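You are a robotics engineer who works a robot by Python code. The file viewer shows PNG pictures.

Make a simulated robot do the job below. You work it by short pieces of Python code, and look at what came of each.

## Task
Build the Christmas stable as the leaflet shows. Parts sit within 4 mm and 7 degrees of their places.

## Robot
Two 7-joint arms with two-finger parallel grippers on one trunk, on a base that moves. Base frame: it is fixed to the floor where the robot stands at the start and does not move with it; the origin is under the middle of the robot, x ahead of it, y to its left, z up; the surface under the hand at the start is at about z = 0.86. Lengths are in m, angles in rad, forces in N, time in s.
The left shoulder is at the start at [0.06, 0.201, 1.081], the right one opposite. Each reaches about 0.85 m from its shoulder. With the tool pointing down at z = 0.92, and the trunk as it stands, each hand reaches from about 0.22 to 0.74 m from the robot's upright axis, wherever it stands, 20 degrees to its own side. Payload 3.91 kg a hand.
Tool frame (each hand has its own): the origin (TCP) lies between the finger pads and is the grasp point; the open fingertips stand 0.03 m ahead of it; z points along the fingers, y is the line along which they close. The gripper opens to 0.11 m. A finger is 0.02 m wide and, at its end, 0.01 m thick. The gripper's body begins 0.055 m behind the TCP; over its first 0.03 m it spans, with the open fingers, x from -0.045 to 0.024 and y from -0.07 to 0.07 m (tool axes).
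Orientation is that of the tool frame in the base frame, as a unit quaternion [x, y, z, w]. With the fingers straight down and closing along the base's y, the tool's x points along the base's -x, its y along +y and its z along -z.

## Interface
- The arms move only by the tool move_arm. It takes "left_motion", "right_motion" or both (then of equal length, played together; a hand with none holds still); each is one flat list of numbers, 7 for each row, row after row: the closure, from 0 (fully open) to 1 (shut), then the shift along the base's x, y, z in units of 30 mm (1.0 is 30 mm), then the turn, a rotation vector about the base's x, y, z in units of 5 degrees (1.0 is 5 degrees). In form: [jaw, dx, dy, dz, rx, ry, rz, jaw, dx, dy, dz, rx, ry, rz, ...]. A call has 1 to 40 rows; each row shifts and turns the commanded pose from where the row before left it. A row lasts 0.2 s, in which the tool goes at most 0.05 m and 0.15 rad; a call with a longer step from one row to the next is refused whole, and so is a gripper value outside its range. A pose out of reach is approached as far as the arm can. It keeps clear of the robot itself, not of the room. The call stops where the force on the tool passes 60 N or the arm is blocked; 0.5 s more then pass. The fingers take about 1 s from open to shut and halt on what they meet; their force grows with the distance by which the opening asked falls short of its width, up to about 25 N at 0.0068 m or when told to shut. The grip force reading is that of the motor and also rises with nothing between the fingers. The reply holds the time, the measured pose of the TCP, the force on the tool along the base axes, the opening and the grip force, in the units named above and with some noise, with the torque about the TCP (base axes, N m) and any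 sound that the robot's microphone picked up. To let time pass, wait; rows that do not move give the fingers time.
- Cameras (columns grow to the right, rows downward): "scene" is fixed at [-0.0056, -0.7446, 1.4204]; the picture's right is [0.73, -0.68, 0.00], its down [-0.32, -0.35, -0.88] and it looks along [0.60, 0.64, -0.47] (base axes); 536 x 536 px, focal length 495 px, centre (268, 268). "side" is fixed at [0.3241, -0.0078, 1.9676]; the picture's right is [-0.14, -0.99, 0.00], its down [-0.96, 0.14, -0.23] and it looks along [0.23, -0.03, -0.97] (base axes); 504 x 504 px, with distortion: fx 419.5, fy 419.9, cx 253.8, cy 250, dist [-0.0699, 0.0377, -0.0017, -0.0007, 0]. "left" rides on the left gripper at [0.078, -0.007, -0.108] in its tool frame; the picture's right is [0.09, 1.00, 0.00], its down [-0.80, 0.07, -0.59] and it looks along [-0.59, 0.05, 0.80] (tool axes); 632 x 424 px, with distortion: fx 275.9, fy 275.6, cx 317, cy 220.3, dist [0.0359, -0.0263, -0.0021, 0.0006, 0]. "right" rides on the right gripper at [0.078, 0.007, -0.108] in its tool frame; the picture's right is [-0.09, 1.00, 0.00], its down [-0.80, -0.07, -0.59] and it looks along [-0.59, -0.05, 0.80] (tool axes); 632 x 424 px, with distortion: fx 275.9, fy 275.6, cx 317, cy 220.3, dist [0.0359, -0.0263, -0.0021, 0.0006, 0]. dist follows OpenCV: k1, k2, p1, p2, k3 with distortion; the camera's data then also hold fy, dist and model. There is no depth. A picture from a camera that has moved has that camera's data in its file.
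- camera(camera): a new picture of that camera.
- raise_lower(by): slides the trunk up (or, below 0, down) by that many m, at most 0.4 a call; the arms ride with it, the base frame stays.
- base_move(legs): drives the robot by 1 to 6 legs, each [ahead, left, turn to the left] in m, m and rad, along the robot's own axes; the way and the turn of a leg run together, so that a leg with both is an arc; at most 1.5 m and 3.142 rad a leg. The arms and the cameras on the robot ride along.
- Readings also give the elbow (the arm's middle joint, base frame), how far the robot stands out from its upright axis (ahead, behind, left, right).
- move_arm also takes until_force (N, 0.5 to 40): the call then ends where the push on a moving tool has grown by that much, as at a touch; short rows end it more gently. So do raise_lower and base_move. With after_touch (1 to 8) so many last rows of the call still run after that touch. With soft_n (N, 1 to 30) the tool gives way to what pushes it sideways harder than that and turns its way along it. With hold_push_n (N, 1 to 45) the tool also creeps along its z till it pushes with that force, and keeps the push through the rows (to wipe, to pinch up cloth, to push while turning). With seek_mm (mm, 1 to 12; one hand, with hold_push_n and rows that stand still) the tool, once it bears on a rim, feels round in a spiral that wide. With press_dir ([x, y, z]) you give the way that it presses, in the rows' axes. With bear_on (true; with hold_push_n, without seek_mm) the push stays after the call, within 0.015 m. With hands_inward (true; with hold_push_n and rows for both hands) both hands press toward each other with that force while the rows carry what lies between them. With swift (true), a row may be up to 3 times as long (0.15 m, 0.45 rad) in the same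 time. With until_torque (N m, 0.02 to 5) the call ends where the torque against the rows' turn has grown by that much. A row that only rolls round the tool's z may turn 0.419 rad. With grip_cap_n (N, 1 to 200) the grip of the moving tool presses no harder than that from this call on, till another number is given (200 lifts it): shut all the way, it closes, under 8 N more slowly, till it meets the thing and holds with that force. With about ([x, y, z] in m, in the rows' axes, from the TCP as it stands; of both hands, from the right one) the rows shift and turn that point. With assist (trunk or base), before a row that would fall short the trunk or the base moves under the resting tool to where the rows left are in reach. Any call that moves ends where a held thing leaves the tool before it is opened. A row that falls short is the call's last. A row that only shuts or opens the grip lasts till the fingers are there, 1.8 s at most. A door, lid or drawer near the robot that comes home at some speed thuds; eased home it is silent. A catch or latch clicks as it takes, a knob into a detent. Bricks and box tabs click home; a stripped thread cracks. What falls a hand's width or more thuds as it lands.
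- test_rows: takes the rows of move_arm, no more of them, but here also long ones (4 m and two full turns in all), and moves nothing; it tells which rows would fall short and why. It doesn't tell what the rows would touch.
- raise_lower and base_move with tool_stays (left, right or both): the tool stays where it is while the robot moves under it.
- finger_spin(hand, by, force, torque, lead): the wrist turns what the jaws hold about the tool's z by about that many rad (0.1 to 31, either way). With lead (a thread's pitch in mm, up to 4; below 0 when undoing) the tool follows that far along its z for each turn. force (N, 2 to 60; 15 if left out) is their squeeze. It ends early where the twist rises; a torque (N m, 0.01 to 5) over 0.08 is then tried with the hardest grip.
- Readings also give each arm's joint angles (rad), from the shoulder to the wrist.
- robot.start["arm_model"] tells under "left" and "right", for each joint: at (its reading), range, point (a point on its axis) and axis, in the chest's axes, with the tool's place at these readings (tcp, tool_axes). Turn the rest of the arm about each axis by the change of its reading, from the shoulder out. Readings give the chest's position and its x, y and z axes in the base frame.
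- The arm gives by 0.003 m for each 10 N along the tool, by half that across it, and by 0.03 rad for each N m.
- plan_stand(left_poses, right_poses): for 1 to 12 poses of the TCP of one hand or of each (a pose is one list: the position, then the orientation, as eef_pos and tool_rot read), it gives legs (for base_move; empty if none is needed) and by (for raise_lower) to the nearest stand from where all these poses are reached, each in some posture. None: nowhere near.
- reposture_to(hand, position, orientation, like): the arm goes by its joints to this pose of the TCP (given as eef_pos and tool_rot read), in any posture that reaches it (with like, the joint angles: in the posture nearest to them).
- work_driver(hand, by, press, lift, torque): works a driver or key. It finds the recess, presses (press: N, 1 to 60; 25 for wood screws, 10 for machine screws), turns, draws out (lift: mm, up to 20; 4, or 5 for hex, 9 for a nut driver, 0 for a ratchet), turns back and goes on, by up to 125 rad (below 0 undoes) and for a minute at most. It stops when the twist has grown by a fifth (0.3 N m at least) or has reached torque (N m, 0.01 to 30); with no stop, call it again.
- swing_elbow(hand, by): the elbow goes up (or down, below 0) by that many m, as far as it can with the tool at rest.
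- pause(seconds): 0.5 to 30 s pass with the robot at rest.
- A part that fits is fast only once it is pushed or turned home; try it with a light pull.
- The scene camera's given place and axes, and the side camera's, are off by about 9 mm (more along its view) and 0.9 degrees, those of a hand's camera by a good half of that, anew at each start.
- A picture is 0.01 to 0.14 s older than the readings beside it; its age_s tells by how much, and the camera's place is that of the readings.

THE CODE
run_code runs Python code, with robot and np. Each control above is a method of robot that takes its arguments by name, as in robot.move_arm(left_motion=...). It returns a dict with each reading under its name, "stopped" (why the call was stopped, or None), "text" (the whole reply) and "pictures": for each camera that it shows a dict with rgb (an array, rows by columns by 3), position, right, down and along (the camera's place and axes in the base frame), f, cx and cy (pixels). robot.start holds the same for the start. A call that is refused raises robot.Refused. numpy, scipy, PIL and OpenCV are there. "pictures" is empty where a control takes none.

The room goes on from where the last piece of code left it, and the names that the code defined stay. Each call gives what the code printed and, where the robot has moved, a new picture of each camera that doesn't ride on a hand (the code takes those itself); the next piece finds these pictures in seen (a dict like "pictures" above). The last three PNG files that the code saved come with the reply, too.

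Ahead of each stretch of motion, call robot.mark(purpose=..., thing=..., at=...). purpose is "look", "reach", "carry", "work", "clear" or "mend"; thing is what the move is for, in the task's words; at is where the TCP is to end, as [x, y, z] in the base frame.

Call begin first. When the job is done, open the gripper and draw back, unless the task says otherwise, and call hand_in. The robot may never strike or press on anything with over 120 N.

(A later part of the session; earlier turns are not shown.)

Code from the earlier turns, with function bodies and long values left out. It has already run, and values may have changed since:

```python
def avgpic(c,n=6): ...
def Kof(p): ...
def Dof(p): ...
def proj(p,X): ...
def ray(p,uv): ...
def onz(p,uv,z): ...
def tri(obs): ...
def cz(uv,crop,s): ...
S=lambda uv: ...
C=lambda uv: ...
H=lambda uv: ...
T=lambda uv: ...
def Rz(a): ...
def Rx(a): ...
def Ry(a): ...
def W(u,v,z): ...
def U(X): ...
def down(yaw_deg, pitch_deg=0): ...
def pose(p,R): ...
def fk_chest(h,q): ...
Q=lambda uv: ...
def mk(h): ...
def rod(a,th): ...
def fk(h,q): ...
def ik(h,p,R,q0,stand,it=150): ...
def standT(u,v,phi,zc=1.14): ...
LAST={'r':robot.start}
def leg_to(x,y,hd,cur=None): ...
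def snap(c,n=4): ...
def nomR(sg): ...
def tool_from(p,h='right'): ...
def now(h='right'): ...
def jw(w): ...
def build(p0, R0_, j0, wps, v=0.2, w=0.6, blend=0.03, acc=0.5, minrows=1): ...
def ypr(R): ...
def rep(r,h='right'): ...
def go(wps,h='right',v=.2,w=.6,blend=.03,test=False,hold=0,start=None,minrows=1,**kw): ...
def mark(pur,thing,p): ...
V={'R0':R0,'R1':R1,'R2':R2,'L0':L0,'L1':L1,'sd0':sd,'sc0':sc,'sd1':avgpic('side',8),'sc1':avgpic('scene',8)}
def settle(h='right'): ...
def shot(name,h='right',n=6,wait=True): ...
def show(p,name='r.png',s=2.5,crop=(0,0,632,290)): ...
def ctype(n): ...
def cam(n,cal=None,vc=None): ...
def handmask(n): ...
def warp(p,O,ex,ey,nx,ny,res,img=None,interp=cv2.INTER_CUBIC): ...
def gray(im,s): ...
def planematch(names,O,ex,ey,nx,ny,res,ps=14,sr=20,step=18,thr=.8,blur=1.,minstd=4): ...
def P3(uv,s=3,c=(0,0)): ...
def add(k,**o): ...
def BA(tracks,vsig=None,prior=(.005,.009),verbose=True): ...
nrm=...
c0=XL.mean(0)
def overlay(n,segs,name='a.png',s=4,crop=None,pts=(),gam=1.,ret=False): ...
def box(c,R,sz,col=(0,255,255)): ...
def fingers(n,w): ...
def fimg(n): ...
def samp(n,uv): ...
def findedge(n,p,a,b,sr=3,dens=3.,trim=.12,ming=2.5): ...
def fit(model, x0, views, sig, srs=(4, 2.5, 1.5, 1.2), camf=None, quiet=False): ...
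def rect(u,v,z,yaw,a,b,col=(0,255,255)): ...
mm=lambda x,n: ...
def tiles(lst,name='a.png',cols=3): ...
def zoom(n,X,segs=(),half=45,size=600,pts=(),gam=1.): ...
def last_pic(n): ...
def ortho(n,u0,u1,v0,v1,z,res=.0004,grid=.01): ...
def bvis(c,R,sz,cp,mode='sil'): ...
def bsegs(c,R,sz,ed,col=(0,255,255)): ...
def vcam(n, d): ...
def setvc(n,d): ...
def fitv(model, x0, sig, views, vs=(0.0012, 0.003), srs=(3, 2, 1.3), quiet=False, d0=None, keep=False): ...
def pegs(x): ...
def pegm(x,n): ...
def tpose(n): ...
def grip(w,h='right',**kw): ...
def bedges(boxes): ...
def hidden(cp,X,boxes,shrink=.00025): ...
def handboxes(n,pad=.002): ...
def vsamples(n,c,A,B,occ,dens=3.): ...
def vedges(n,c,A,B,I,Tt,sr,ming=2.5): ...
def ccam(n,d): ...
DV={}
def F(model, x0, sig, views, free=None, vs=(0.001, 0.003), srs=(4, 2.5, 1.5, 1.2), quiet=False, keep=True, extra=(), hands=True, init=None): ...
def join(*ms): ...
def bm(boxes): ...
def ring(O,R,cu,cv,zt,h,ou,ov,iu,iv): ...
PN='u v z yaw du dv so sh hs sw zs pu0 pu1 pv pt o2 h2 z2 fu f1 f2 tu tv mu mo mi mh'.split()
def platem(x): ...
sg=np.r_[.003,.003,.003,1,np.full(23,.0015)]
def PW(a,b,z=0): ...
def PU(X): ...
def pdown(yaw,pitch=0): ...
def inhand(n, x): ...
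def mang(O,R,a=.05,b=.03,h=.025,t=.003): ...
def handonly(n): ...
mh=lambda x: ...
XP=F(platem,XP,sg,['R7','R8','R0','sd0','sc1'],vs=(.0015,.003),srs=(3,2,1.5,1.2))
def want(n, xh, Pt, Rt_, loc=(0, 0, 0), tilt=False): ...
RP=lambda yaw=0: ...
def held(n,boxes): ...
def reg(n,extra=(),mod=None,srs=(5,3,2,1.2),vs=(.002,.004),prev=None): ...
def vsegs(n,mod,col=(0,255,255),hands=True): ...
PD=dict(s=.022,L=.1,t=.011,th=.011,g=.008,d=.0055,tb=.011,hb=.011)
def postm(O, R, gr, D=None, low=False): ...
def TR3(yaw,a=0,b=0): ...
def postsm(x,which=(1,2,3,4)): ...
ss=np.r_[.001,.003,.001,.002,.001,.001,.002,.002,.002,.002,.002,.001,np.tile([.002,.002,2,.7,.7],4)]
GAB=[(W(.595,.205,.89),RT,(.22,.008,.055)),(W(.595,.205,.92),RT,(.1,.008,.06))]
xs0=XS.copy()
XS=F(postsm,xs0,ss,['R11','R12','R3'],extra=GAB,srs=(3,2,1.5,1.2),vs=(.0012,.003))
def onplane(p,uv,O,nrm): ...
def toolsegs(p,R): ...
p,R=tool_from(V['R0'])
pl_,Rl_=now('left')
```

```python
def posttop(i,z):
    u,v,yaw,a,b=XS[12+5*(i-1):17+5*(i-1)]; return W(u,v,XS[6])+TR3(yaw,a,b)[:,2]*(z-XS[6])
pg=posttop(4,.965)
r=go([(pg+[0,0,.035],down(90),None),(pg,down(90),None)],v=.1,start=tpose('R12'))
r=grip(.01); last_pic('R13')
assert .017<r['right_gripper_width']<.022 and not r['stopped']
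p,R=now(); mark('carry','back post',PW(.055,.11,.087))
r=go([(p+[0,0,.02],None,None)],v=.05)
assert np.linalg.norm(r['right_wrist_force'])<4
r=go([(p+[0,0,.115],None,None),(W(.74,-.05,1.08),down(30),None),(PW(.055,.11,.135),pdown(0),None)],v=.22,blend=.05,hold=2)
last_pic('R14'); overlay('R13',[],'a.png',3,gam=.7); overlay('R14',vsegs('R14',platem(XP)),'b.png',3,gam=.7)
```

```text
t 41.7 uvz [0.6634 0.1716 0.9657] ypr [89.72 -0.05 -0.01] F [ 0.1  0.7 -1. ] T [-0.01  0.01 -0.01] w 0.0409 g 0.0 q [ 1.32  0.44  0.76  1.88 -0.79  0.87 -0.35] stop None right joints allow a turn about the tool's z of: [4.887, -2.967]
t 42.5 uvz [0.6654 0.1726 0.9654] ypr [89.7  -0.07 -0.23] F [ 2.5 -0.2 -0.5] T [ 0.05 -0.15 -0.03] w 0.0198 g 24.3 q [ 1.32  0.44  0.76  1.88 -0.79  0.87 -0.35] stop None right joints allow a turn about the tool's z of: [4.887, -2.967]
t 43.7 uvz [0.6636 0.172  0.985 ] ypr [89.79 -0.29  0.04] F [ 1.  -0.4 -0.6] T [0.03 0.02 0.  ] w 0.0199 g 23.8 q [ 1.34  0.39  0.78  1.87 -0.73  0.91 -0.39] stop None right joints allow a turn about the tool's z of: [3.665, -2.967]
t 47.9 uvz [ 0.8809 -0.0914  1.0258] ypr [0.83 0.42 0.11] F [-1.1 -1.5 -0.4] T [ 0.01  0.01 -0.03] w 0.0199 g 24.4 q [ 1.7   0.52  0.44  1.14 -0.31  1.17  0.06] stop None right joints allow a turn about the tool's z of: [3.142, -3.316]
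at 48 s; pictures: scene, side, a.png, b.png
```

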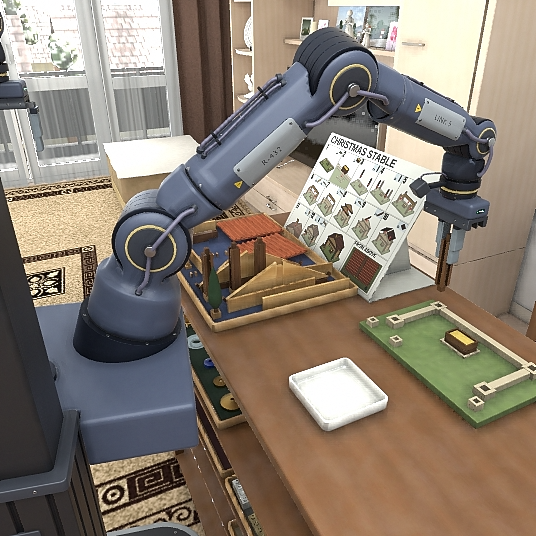

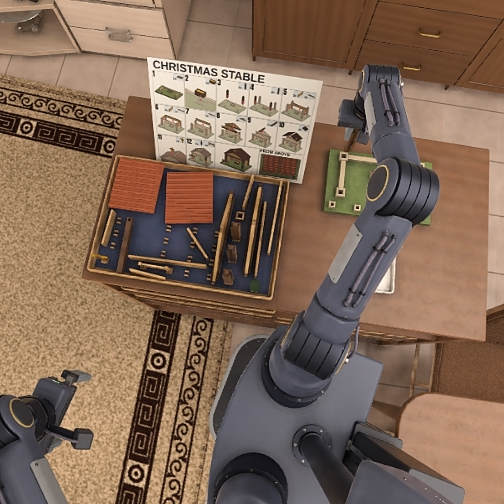

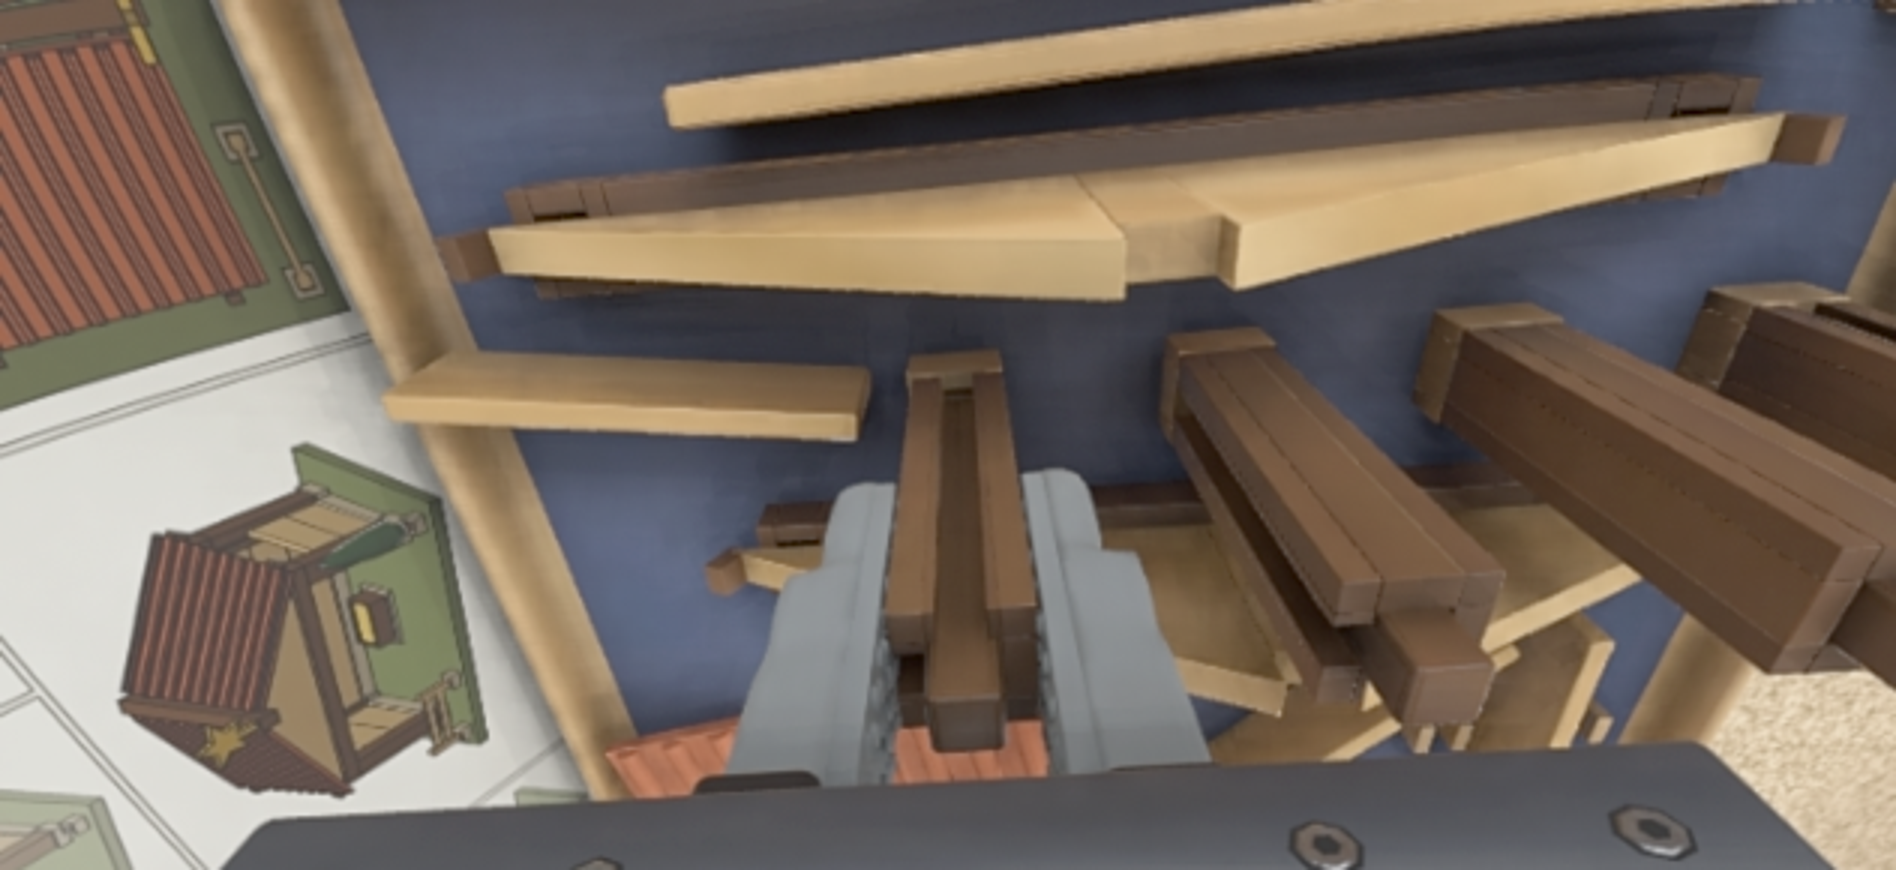

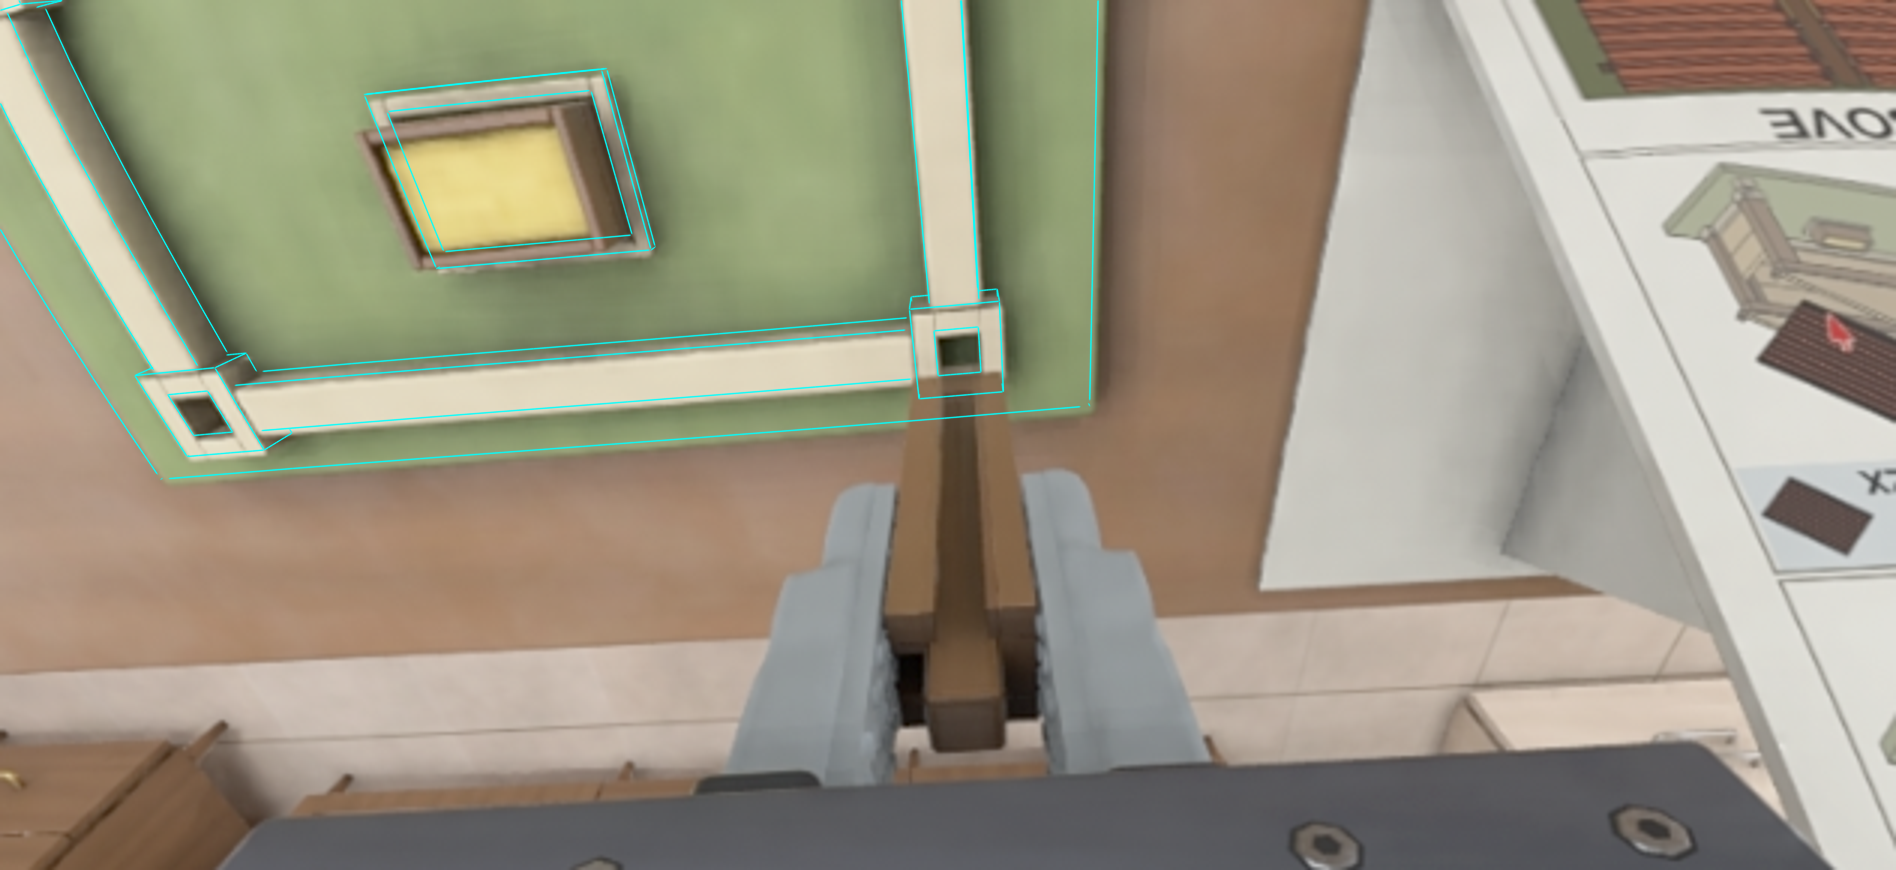

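```python
PARTS={'manger':mang(PW(XP[23]-.0005,0,-XP[8]+.024),RP(90),h=.024)}
def scene(skip=()): return join(platem(XP),*[m for k,m in PARTS.items() if k not in skip])
def heldboxes(n,mod):
    p,R=tpose(n); return [(R.T@(c-p),R.T@Rr,sz) for c,Rr,sz in mod[2]]
def fithand(n,mf,x0,sig,srs=(3,2,1.2),quiet=False):
    return F(lambda x:mf(*inhand(n,x)),x0,sig,[n],free=[],hands=False,extra=handonly(n),srs=srs,quiet=quiet)
def look(n,mf,xh,prev=None,srs=(5,3,2,1.2),new=True,mod=None):
    if new: last_pic(n)
    held(n,heldboxes(n,mf(*inhand(n,xh)))); reg(n,mod=mod or scene(),prev=prev,srs=srs)
pf=lambda O,R:postm(O,R,(2,3))
x0=[0,0,.0865,0,0,0]; s0=[.002,.0005,.0006,.3,1,.5]
print(fithand('R13',pf,x0,s0,quiet=True))
XH=fithand('R14',pf,x0,s0)
look('R14',pf,XH,new=False)
p,R=want('R14',XH,PW(XP[4],XP[5],0),RP(0))
def both(n,mf,xh,mod=None): return vsegs(n,mod or scene())+vsegs(n,mf(*inhand(n,xh)),(255,255,0),hands=False)
V['sc4']=avgpic('scene')
O,Rp=inhand('R14',XH)
tiles([overlay('R14',both('R14',pf,XH),s=5,crop=(240,85,400,260),gam=.7,ret=True),zoom('sc4',O,vsegs('sc4',postm(O,Rp,(2,3),low=True)),30,870)],'a.png',2)
```

```text
[ 0.0009  0.0002  0.0866 -0.1635  0.1693  0.3747]
fit [ 0.0007  0.0003  0.087  -0.1466  0.1774 -0.1406] 
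 +- [0.0001 0.0001 0.0003 0.0533 0.1026 0.2473]
 n 166 med 0.32 inl 0.72
 n 779 med 0.25 inl 0.77
  R14 779 [-1.  -0.1 -2.3] [-0.34  0.02 -0.04] +- [0.2 0.1 0.1]
part off by [-0.6 -0.3 47. ] rot [-0.08 -0.21  0.06]
at 48 s; pictures: a.png
```

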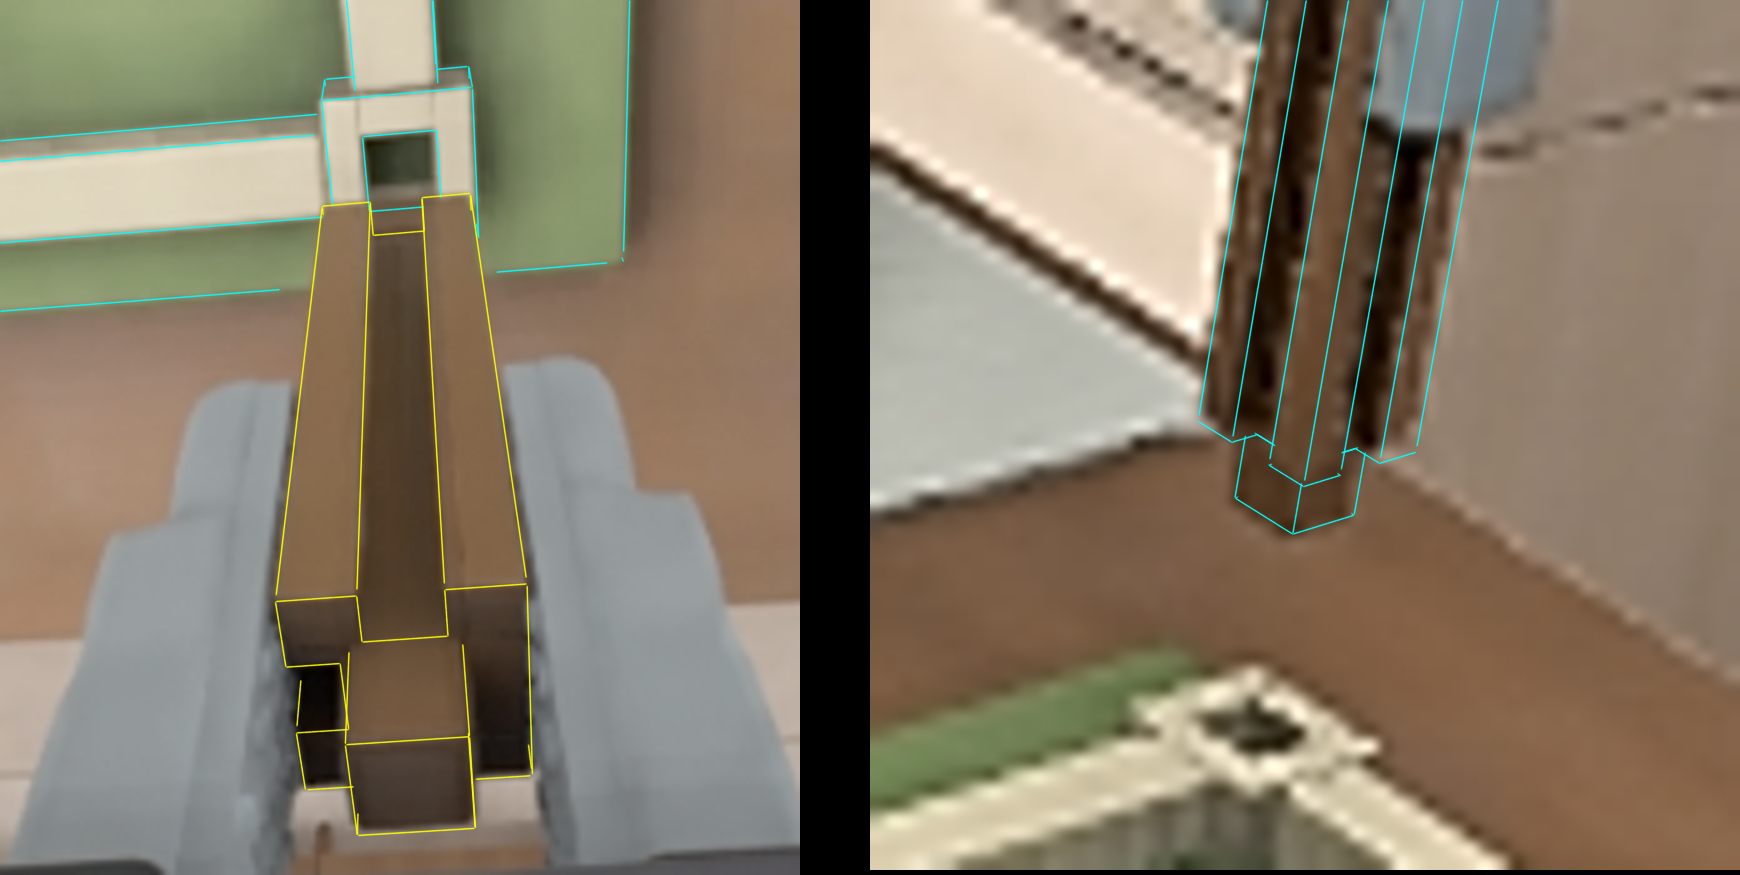

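```python
import builtins
def rep(r,h='right'):
    LAST['r']=r; p,R=now(h)
    extra=[l for l in r['text'].split('\n') if not any(l.startswith(k) for k in ['time','left_','right_','trunk travel','robot x','stands out','chest','right joints','left joints','stopped in'])]
    print('t',r['time'],'uvz',U(p),'ypr',ypr(R).round(1),'F',U(r[h+'_wrist_force']).round(1),'T',U(r[h+'_wrist_torque']).round(2),'w',r[h+'_gripper_width'],'g',r[h+'_grip_force'],'q',np.round(r[h+'_joint angles'],2),'STOP '+r['stopped'][:75] if r['stopped'] else '',' | '.join(extra))
    return p,R
CNT=[14]
def nn_(): CNT[0]+=1; return 'R%d'%CNT[0]
def cur(): return 'R%d'%CNT[0]
def relook(mf,xh,srs=(4,2.5,1.2),mod=None):
    prev=cur(); n=nn_(); look(n,mf,xh,prev=prev if prev in DV else None,srs=srs,mod=mod); return n
def hover(mf,xh,Pt,Rt_,h,loc=(0,0,0),v=.06,tilt=False,mod=None):
    n=cur(); p,R=want(n,xh,Pt,Rt_,loc,tilt); p0,R0_=tpose(n); dz=p0[2]-p[2]
    r=go([(p+[0,0,(dz+h)/2],R,None),(p+[0,0,h],R,None)],v=v,start=(p0,R0_),hold=2,blend=.01)
    n=relook(mf,xh,mod=mod); want(n,xh,Pt,Rt_,loc,tilt); return n
def insert(mf,xh,Pt,Rt_,h,loc=(0,0,0),f=3,over=.003,v=.02,tilt=False,mod=None):
    n=cur(); p,R=want(n,xh,Pt,Rt_,loc,tilt)
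    r=go([(p+[0,0,h],R,None),(p+[0,0,-over],R,None)],v=v,blend=.001,start=tpose(n),until_force=f)
    n=relook(mf,xh,mod=mod); want(n,xh,Pt,Rt_,loc,tilt); return r
Pt=PW(XP[4],XP[5],0)
n=hover(pf,XH,Pt,RP(0),.018)
r=insert(pf,XH,Pt,RP(0),.014)
overlay(cur(),both(cur(),pf,XH),'a.png',s=5,crop=(240,85,400,260),gam=.7)
```

```text
part off by [-0.6 -0.3 47. ] rot [-0.08 -0.21  0.06]
t 49.4 uvz [ 0.8824 -0.09    0.9955] ypr [0.9 0.4 0.1] F [0.1 0.  0.1] T [ 0.01 -0.03  0.02] w 0.0199 g 24.2 q [ 1.71  0.57  0.46  1.16 -0.35  1.12  0.08]  
 n 715 med 0.25 inl 0.78
  R15 715 [-1.6 -2.  -0.9] [-0.35 -0.08 -0.06] +- [0.1 0.1 0.1]
part off by [ 0.4 -0.7 18.1] rot [-0.06 -0.28  0.09]
part off by [ 0.4 -0.7 18.1] rot [-0.06 -0.28  0.09]
t 51.2 uvz [ 0.8825 -0.0905  0.9765] ypr [0.9 0.4 0.1] F [-0.1 -0.1  0. ] T [-0.01 -0.   -0.01] w 0.0199 g 24.2 q [ 1.7   0.6   0.44  1.17 -0.36  1.08  0.09]  
 n 721 med 0.28 inl 0.73
  R16 721 [-1.4 -1.  -1.4] [-0.23 -0.04 -0.02] +- [0.1 0.1 0.1]
part off by [ 0.8 -0.1 -1.4] rot [-0.03 -0.27  0.11]
at 51 s; pictures: scene, side, a.png
```

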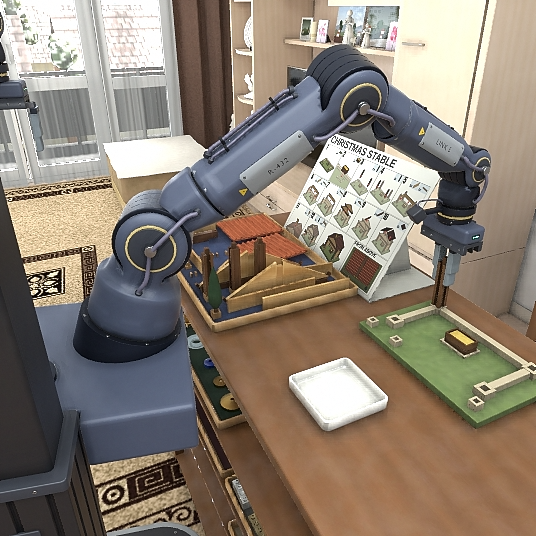

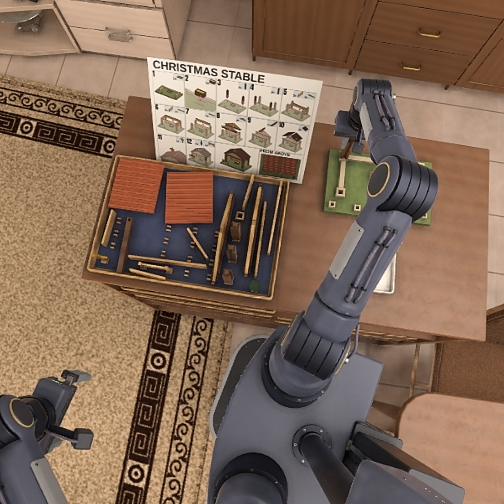

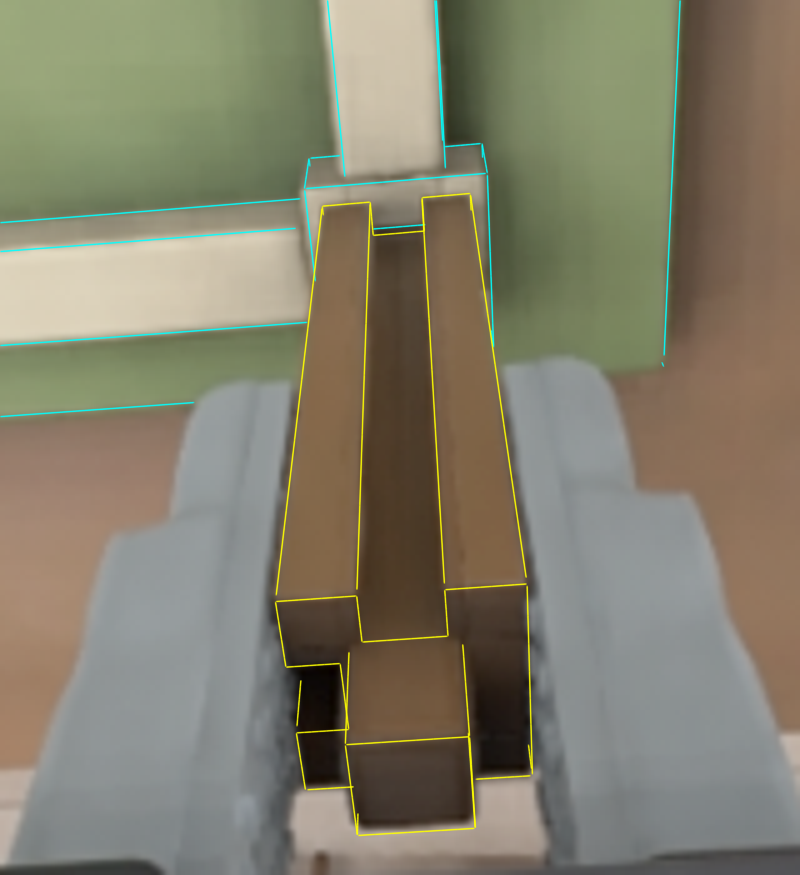

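```python
def nudge(d,f=None,v=.01,h='right',**kw):
    p,R=now(h); 
    if f: kw['until_force']=f
    return go([(p+d,R,None)],h=h,v=v,start=(p,R),**kw)
r=nudge(np.array([0,0,-.006]),4)
n=relook(pf,XH); _=want(n,XH,Pt,RP(0))
```

```text
t 52.4 uvz [ 0.8824 -0.0905  0.9765] ypr [0.9 0.5 0. ] F [-0.1 -0.4  0. ] T [-0.04 -0.04 -0.02] w 0.0199 g 24.3 q [ 1.7   0.6   0.44  1.18 -0.36  1.07  0.09] STOP stopped in row 3 (right hand): the force on the tool changed by as much as  
 n 721 med 0.27 inl 0.73
  R17 721 [-1.3 -0.9 -1.4] [-0.25  0.02 -0.02] +- [0.1 0.1 0.1]
part off by [ 0.7 -0.1 -1.4] rot [-0.07 -0.29  0.11]
at 52 s; pictures: scene, side
```

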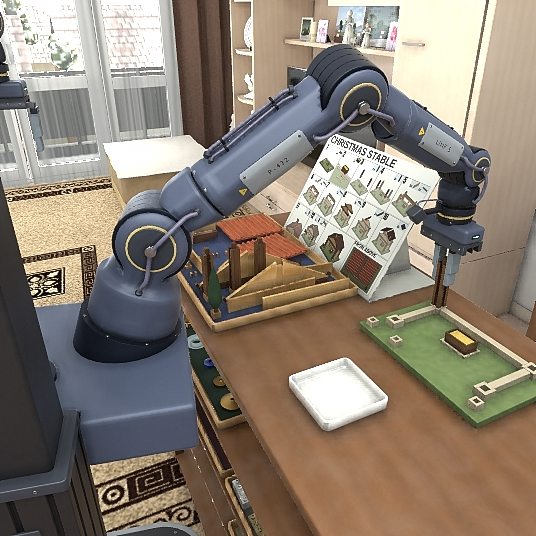

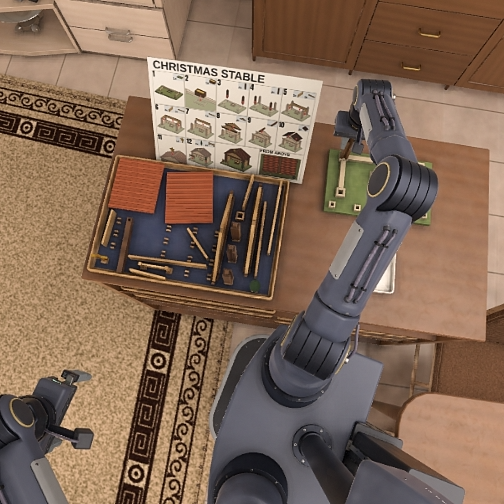

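```python
print('apex',U(tri([(cam('R12'),P3((1072,241))),(cam('R11'),P3((722,311)))])[0]))
PD.update(L=.096)
PARTS['BL']=postm(PW(XP[4],XP[5],0),RP(0),(2,3))
mark('clear','back post',now()[0]+[0,0,.08])
r=grip(.038)
p,R=now(); pg=posttop(3,.965)
wp=[(p+[0,0,.085],None,None),(W(.72,.0,1.075),down(-40),None),(pg+[0,0,.07],down(-90),None)]
go(wp,v=.25,blend=.05,test=True)
mark('reach','back post',pg)
r=go(wp,v=.25,blend=.04,hold=2)
n=nn_(); last_pic(n); reg(n,mod=postsm(XS,(1,2,3)),extra=GAB)
overlay(n,vsegs(n,postsm(XS,(1,2,3))),'a.png',s=3,gam=.6)
```

```text
apex [0.6382 0.1333 0.9423]
t 53.2 uvz [ 0.8824 -0.0923  0.9748] ypr [0.9 0.4 0.1] F [ 0.   0.2 -0.3] T [-0.   -0.02 -0.01] w 0.0376 g 0.1 q [ 1.7   0.6   0.44  1.18 -0.36  1.07  0.08]  
18 every row is in reach
t 57.2 uvz [0.6047 0.1722 1.0365] ypr [-90.1  -0.    0.1] F [ 1.  -0.8 -0.1] T [ 0.02 -0.02  0.02] w 0.0376 g 0.1 q [ 1.21  0.14  0.72  2.   -0.51  0.92  2.71]  
 n 523 med 0.27 inl 0.78
  R18 523 [-0.5 -2.2  0.2] [0.35 0.4  0.24] +- [0.1 0.1 0.1]
at 57 s; pictures: scene, side, a.png
```

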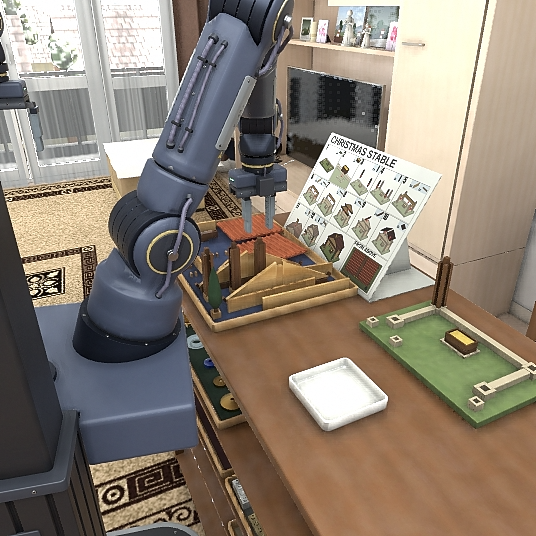

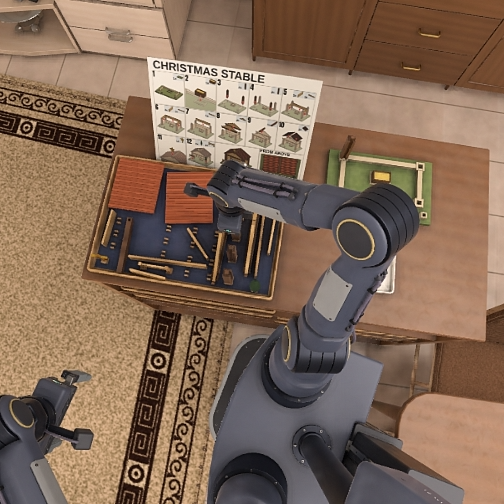

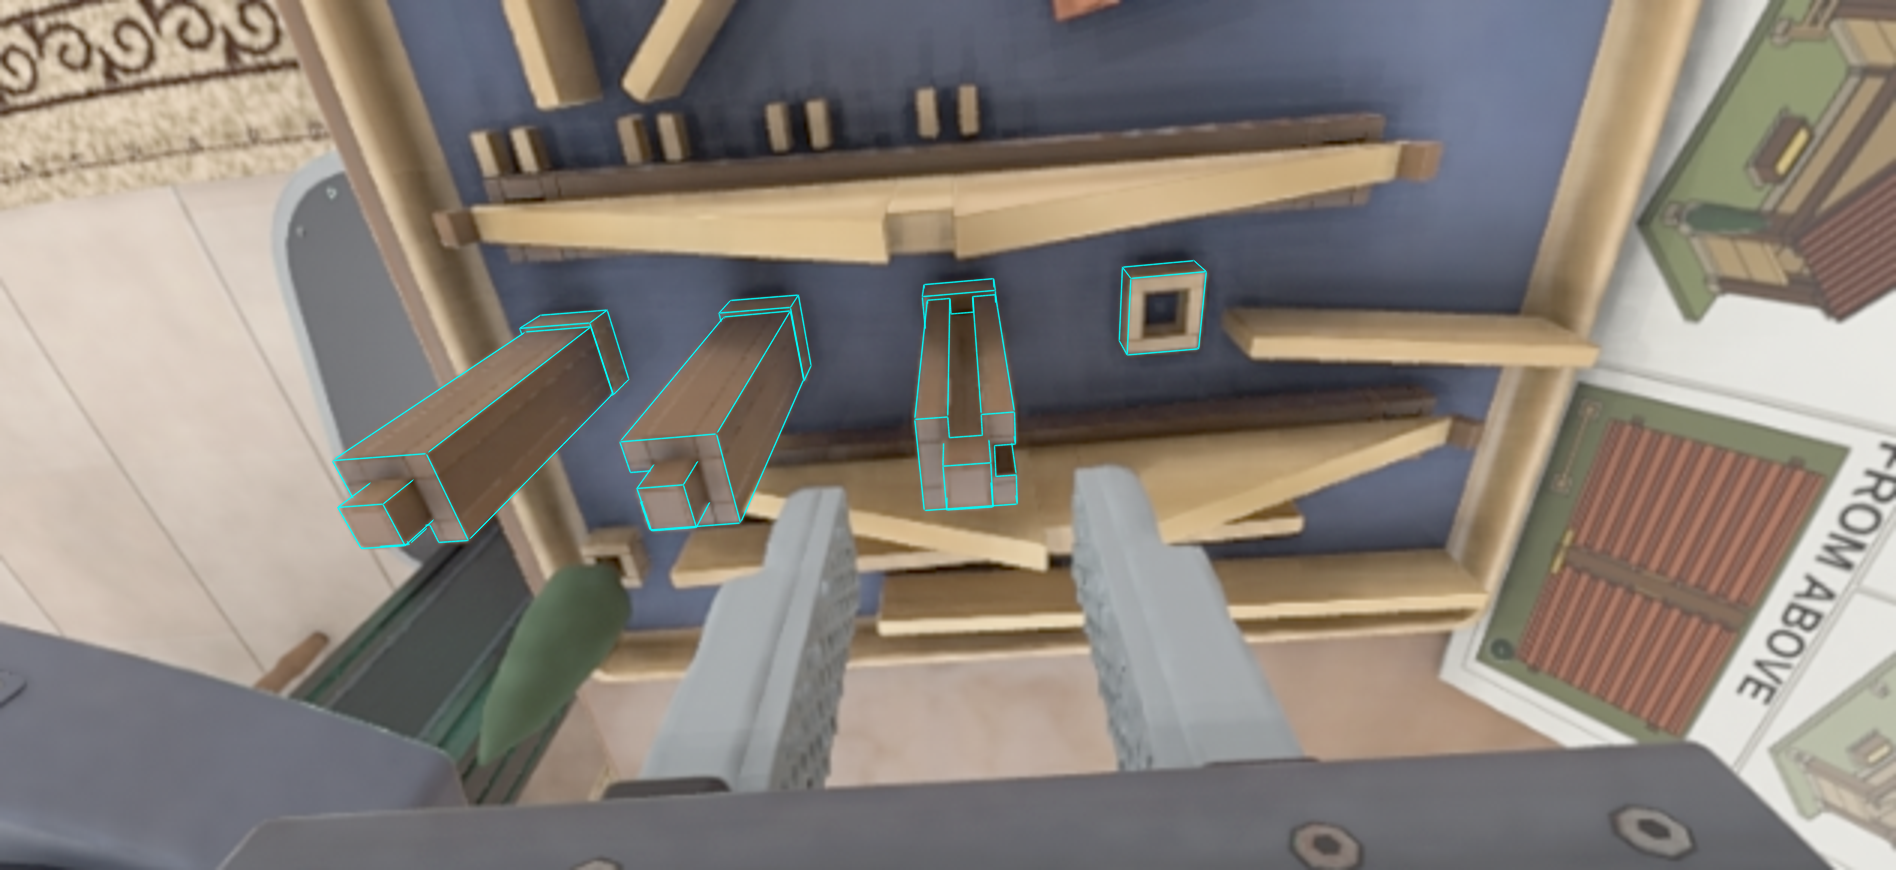

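```python
def pickpost(i,yaw,thing,dest):
    pg=posttop(i,.965)
    go([(pg+[0,0,.035],down(yaw),None),(pg,down(yaw),None)],v=.1,start=tpose(cur()))
    r=grip(.01); assert .017<r['right_gripper_width']<.022 and not r['stopped']
    p,R=now(); mark('carry',thing,dest+[0,0,.086]); return p
Pt=PW(XP[4],-XP[5],0)
p=pickpost(3,-90,'back post',Pt)
r=go([(p+[0,0,.11],None,None),(W(.72,-.07,1.075),down(-40),None),(Pt+[0,0,.125],pdown(0),None)],v=.2,blend=.04,hold=2)
n=nn_(); last_pic(n); pf=lambda O,R:postm(O,R,(1,2))
XH=fithand(n,pf,[0,0,.086,0,0,0],s0)
look(n,pf,XH,new=False); _=want(n,XH,Pt,RP(0))
overlay(n,both(n,pf,XH),'a.png',s=3,gam=.7)
```

```text
t 59.0 uvz [0.6063 0.1728 0.9646] ypr [-90.1   0.2   0.4] F [0.2 0.5 0.2] T [-0.03  0.   -0.02] w 0.0376 g 0.0 q [ 1.12  0.33  0.6   2.06 -0.75  0.75  2.9 ]  
t 59.8 uvz [0.6062 0.1726 0.9643] ypr [-90.2   0.2   0.2] F [-0.3  0.6  0.2] T [0.03 0.08 0.04] w 0.0195 g 25.5 q [ 1.12  0.33  0.6   2.06 -0.74  0.75  2.9 ]  
t 64.6 uvz [ 0.8806 -0.3098  1.0161] ypr [ 0.9 -0.2  0.1] F [ 0.5  0.7 -0.4] T [-0.03  0.01 -0.01] w 0.0195 g 24.8 q [ 1.91  0.75  0.15  0.7  -0.02  1.36 -0.48]  
fit [ 0.0012  0.0004  0.0857 -0.3292  0.807  -0.0186] 
 +- [0.0001 0.0001 0.0003 0.0487 0.1062 0.267 ]
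 n 149 med 0.23 inl 0.8
 n 796 med 0.3 inl 0.68
  R19 796 [ 1.1 -0.5 -1. ] [-0.2   0.28 -0.11] +- [0.2 0.1 0.1]
part off by [-3.8  1.  39.9] rot [ 0.25  1.26 -0.06]
at 65 s; pictures: scene, side, a.png
```

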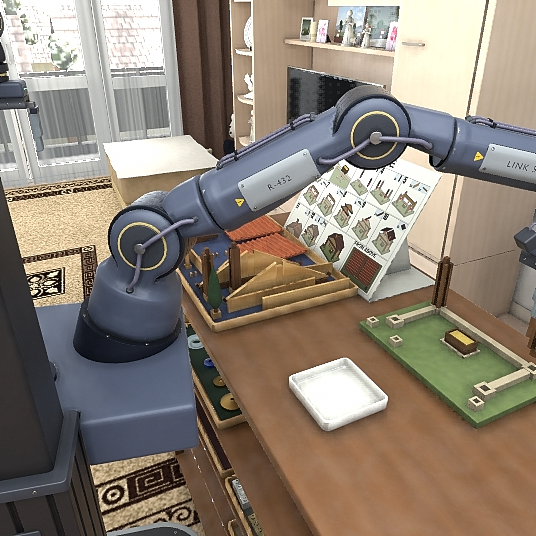

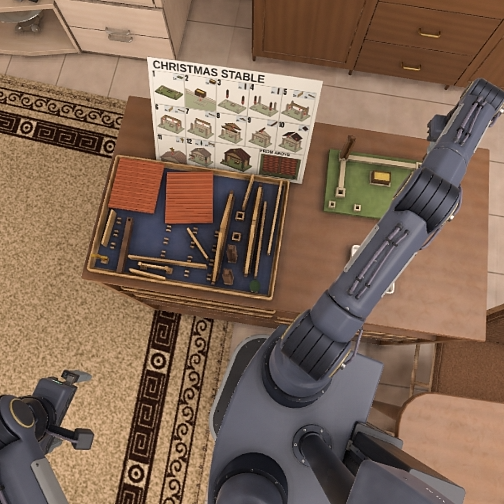

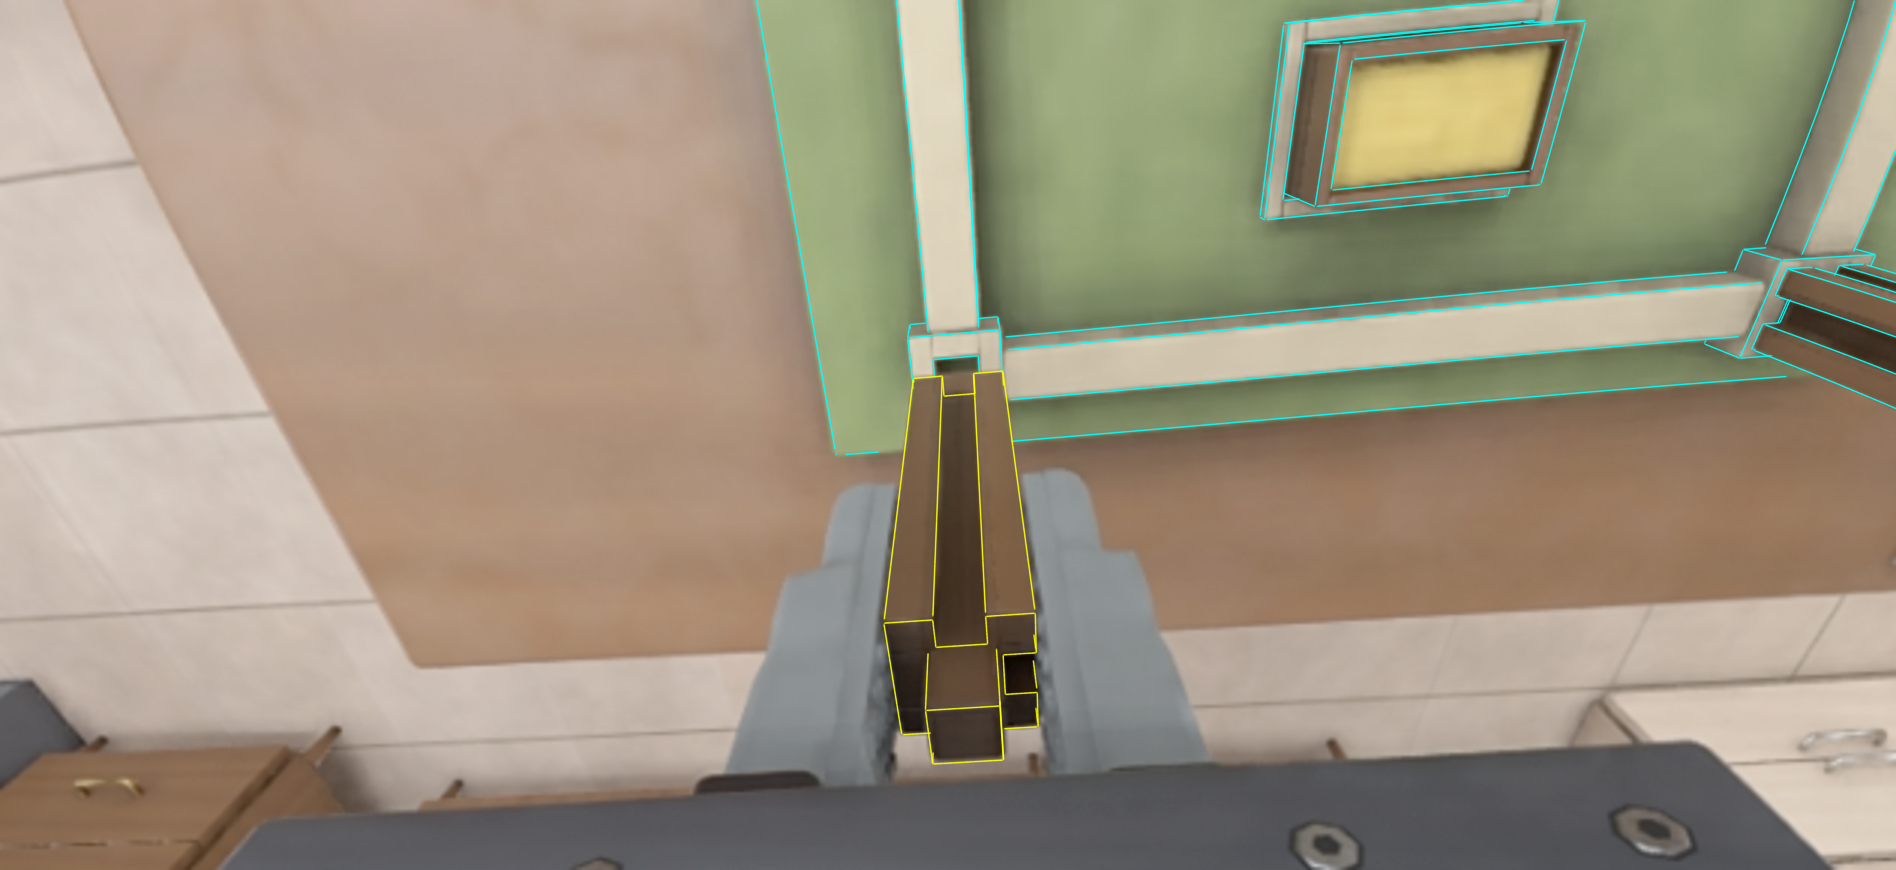

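```python
occs=lambda *ks:sum([list(PARTS[k][2]) for k in ks],[])
sg2=sg.copy(); sg2[4:]=.0007
XP=F(platem,XP,sg2,['R7','R8','R14','R16','R19','sd0','sc1'],vs=(.0015,.003),srs=(2.5,1.5,1.2),extra=[(c,R_,np.array(s_)+.002) for c,R_,s_ in occs('manger')])
print(dict(zip(PN,[float(v) for v in XP.round(4)])))
PARTS['manger']=mang(PW(XP[23]-.0005,0,-XP[8]+.024),RP(90),h=.024); PARTS['BL']=postm(PW(XP[4],XP[5],0),RP(0),(2,3))
Pt=PW(XP[4],-XP[5],0); reg(cur(),mod=scene(),srs=(2,1.2))
n=hover(pf,XH,Pt,RP(0),.017,tilt=True)
r=insert(pf,XH,Pt,RP(0),.0135,over=.005,f=3.5)
overlay(cur(),both(cur(),pf,XH),'a.png',s=5,crop=(240,85,400,260),gam=.7)
```

```text
fit [ 0.8273 -0.2018  0.8906  0.8899  0.0549  0.1098  0.0243  0.0121  0.0126  0.0136 -0.001  -0.1096  0.0782  0.1485  0.0137  0.0167  0.0085 -0.0008 -0.0929
  0.1294  0.0598 -0.0887 -0.1254  0.0051  0.0393  0.0314  0.0028] 
 +- [0.0006 0.0006 0.0007 0.066  0.0001 0.0001 0.0001 0.0001 0.0001 0.     0.0001 0.0001 0.0001 0.0002 0.0003 0.0001 0.0001 0.0002 0.0001 0.0002 0.0001 0.0001
 0.0002 0.0001 0.0001 0.0001 0.0001]
 n 3395 med 0.21 inl 0.85
  R7 618 [-1.1 -0.7  1.2] [-0.26  0.21 -0.01] +- [0.6 0.6 0.6]
  R8 247 [-0.6  0.8  0.6] [-0.13  0.59 -0.01] +- [0.6 0.6 0.6]
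  R14 617 [-0.5  0.6 -1.8] [-0.51  0.07 -0.07] +- [0.6 0.6 0.6]
  R16 523 [-1.1 -0.5 -0.7] [-0.33 -0.08 -0.03] +- [0.6 0.6 0.6]
  R19 499 [ 1.2 -1.2 -1.4] [0.21 0.03 0.04] +- [0.6 0.6 0.6]
  sd0 373 [0.7 0.2 1.1] [-0.07  0.03 -0.03] +- [0.7 0.7 1.1]
  sc1 518 [1.3 0.7 0.8] [0.01 0.21 0.07] +- [0.8 0.8 0.7]
{'u': 0.8273, 'v': -0.2018, 'z': 0.8906, 'yaw': 0.8899, 'du': 0.0549, 'dv': 0.1098, 'so': 0.0243, 'sh': 0.0121, 'hs': 0.0126, 'sw': 0.0136, 'zs': -0.001, 'pu0': -0.1096, 'pu1': 0.0782, 'pv': 0.1485, 'pt': 0.0137, 'o2': 0.0167, 'h2': 0.0085, 'z2': -0.0008, 'fu': -0.0929, 'f1': 0.1294, 'f2': 0.0598, 'tu': -0.0887, 'tv': -0.1254, 'mu': 0.0051, 'mo': 0.0393, 'mi': 0.0314, 'mh': 0.0028}
 n 797 med 0.26 inl 0.75
  R19 797 [ 1.2 -0.7 -0.8] [-0.    0.09 -0.04] +- [0.2 0.1 0.1]
part off by [-3.7  0.8 39. ] rot [0.44 1.06 0.  ]
t 66.0 uvz [ 0.8847 -0.3098  0.9931] ypr [ 0.9  1.  -0.5] F [ 0.1 -0.2  0.2] T [-0.05  0.05  0.03] w 0.0195 g 24.6 q [ 1.9   0.77  0.15  0.74 -0.02  1.27 -0.48]  
 n 589 med 0.3 inl 0.71
  R20 589 [-0.2 -0.1  0.9] [-0.36  0.37 -0.11] +- [0.2 0.1 0.1]
part off by [ 0.3 -0.1 17.7] rot [-0.56  0.14 -0.09]
part off by [ 0.3 -0.1 17.7] rot [-0.56  0.14 -0.09]
t 68.2 uvz [ 0.8855 -0.3111  0.9747] ypr [ 0.9  1.  -0.4] F [-0.1 -0.1  0.6] T [ 0.06 -0.05  0.03] w 0.0195 g 25.3 q [ 1.9   0.79  0.14  0.76 -0.02  1.24 -0.48] STOP stopped in row 8 (right hand): the force on the tool changed by as much as  
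 n 497 med 0.28 inl 0.74
  R21 497 [-1.3  0.2  0.2] [ 0.22 -0.08  0.1 ] +- [0.1 0.1 0.1]
part off by [ 0.7 -0.  -1.4] rot [ 0.14 -0.31  0.13]
at 68 s; pictures: scene, side, a.png
```

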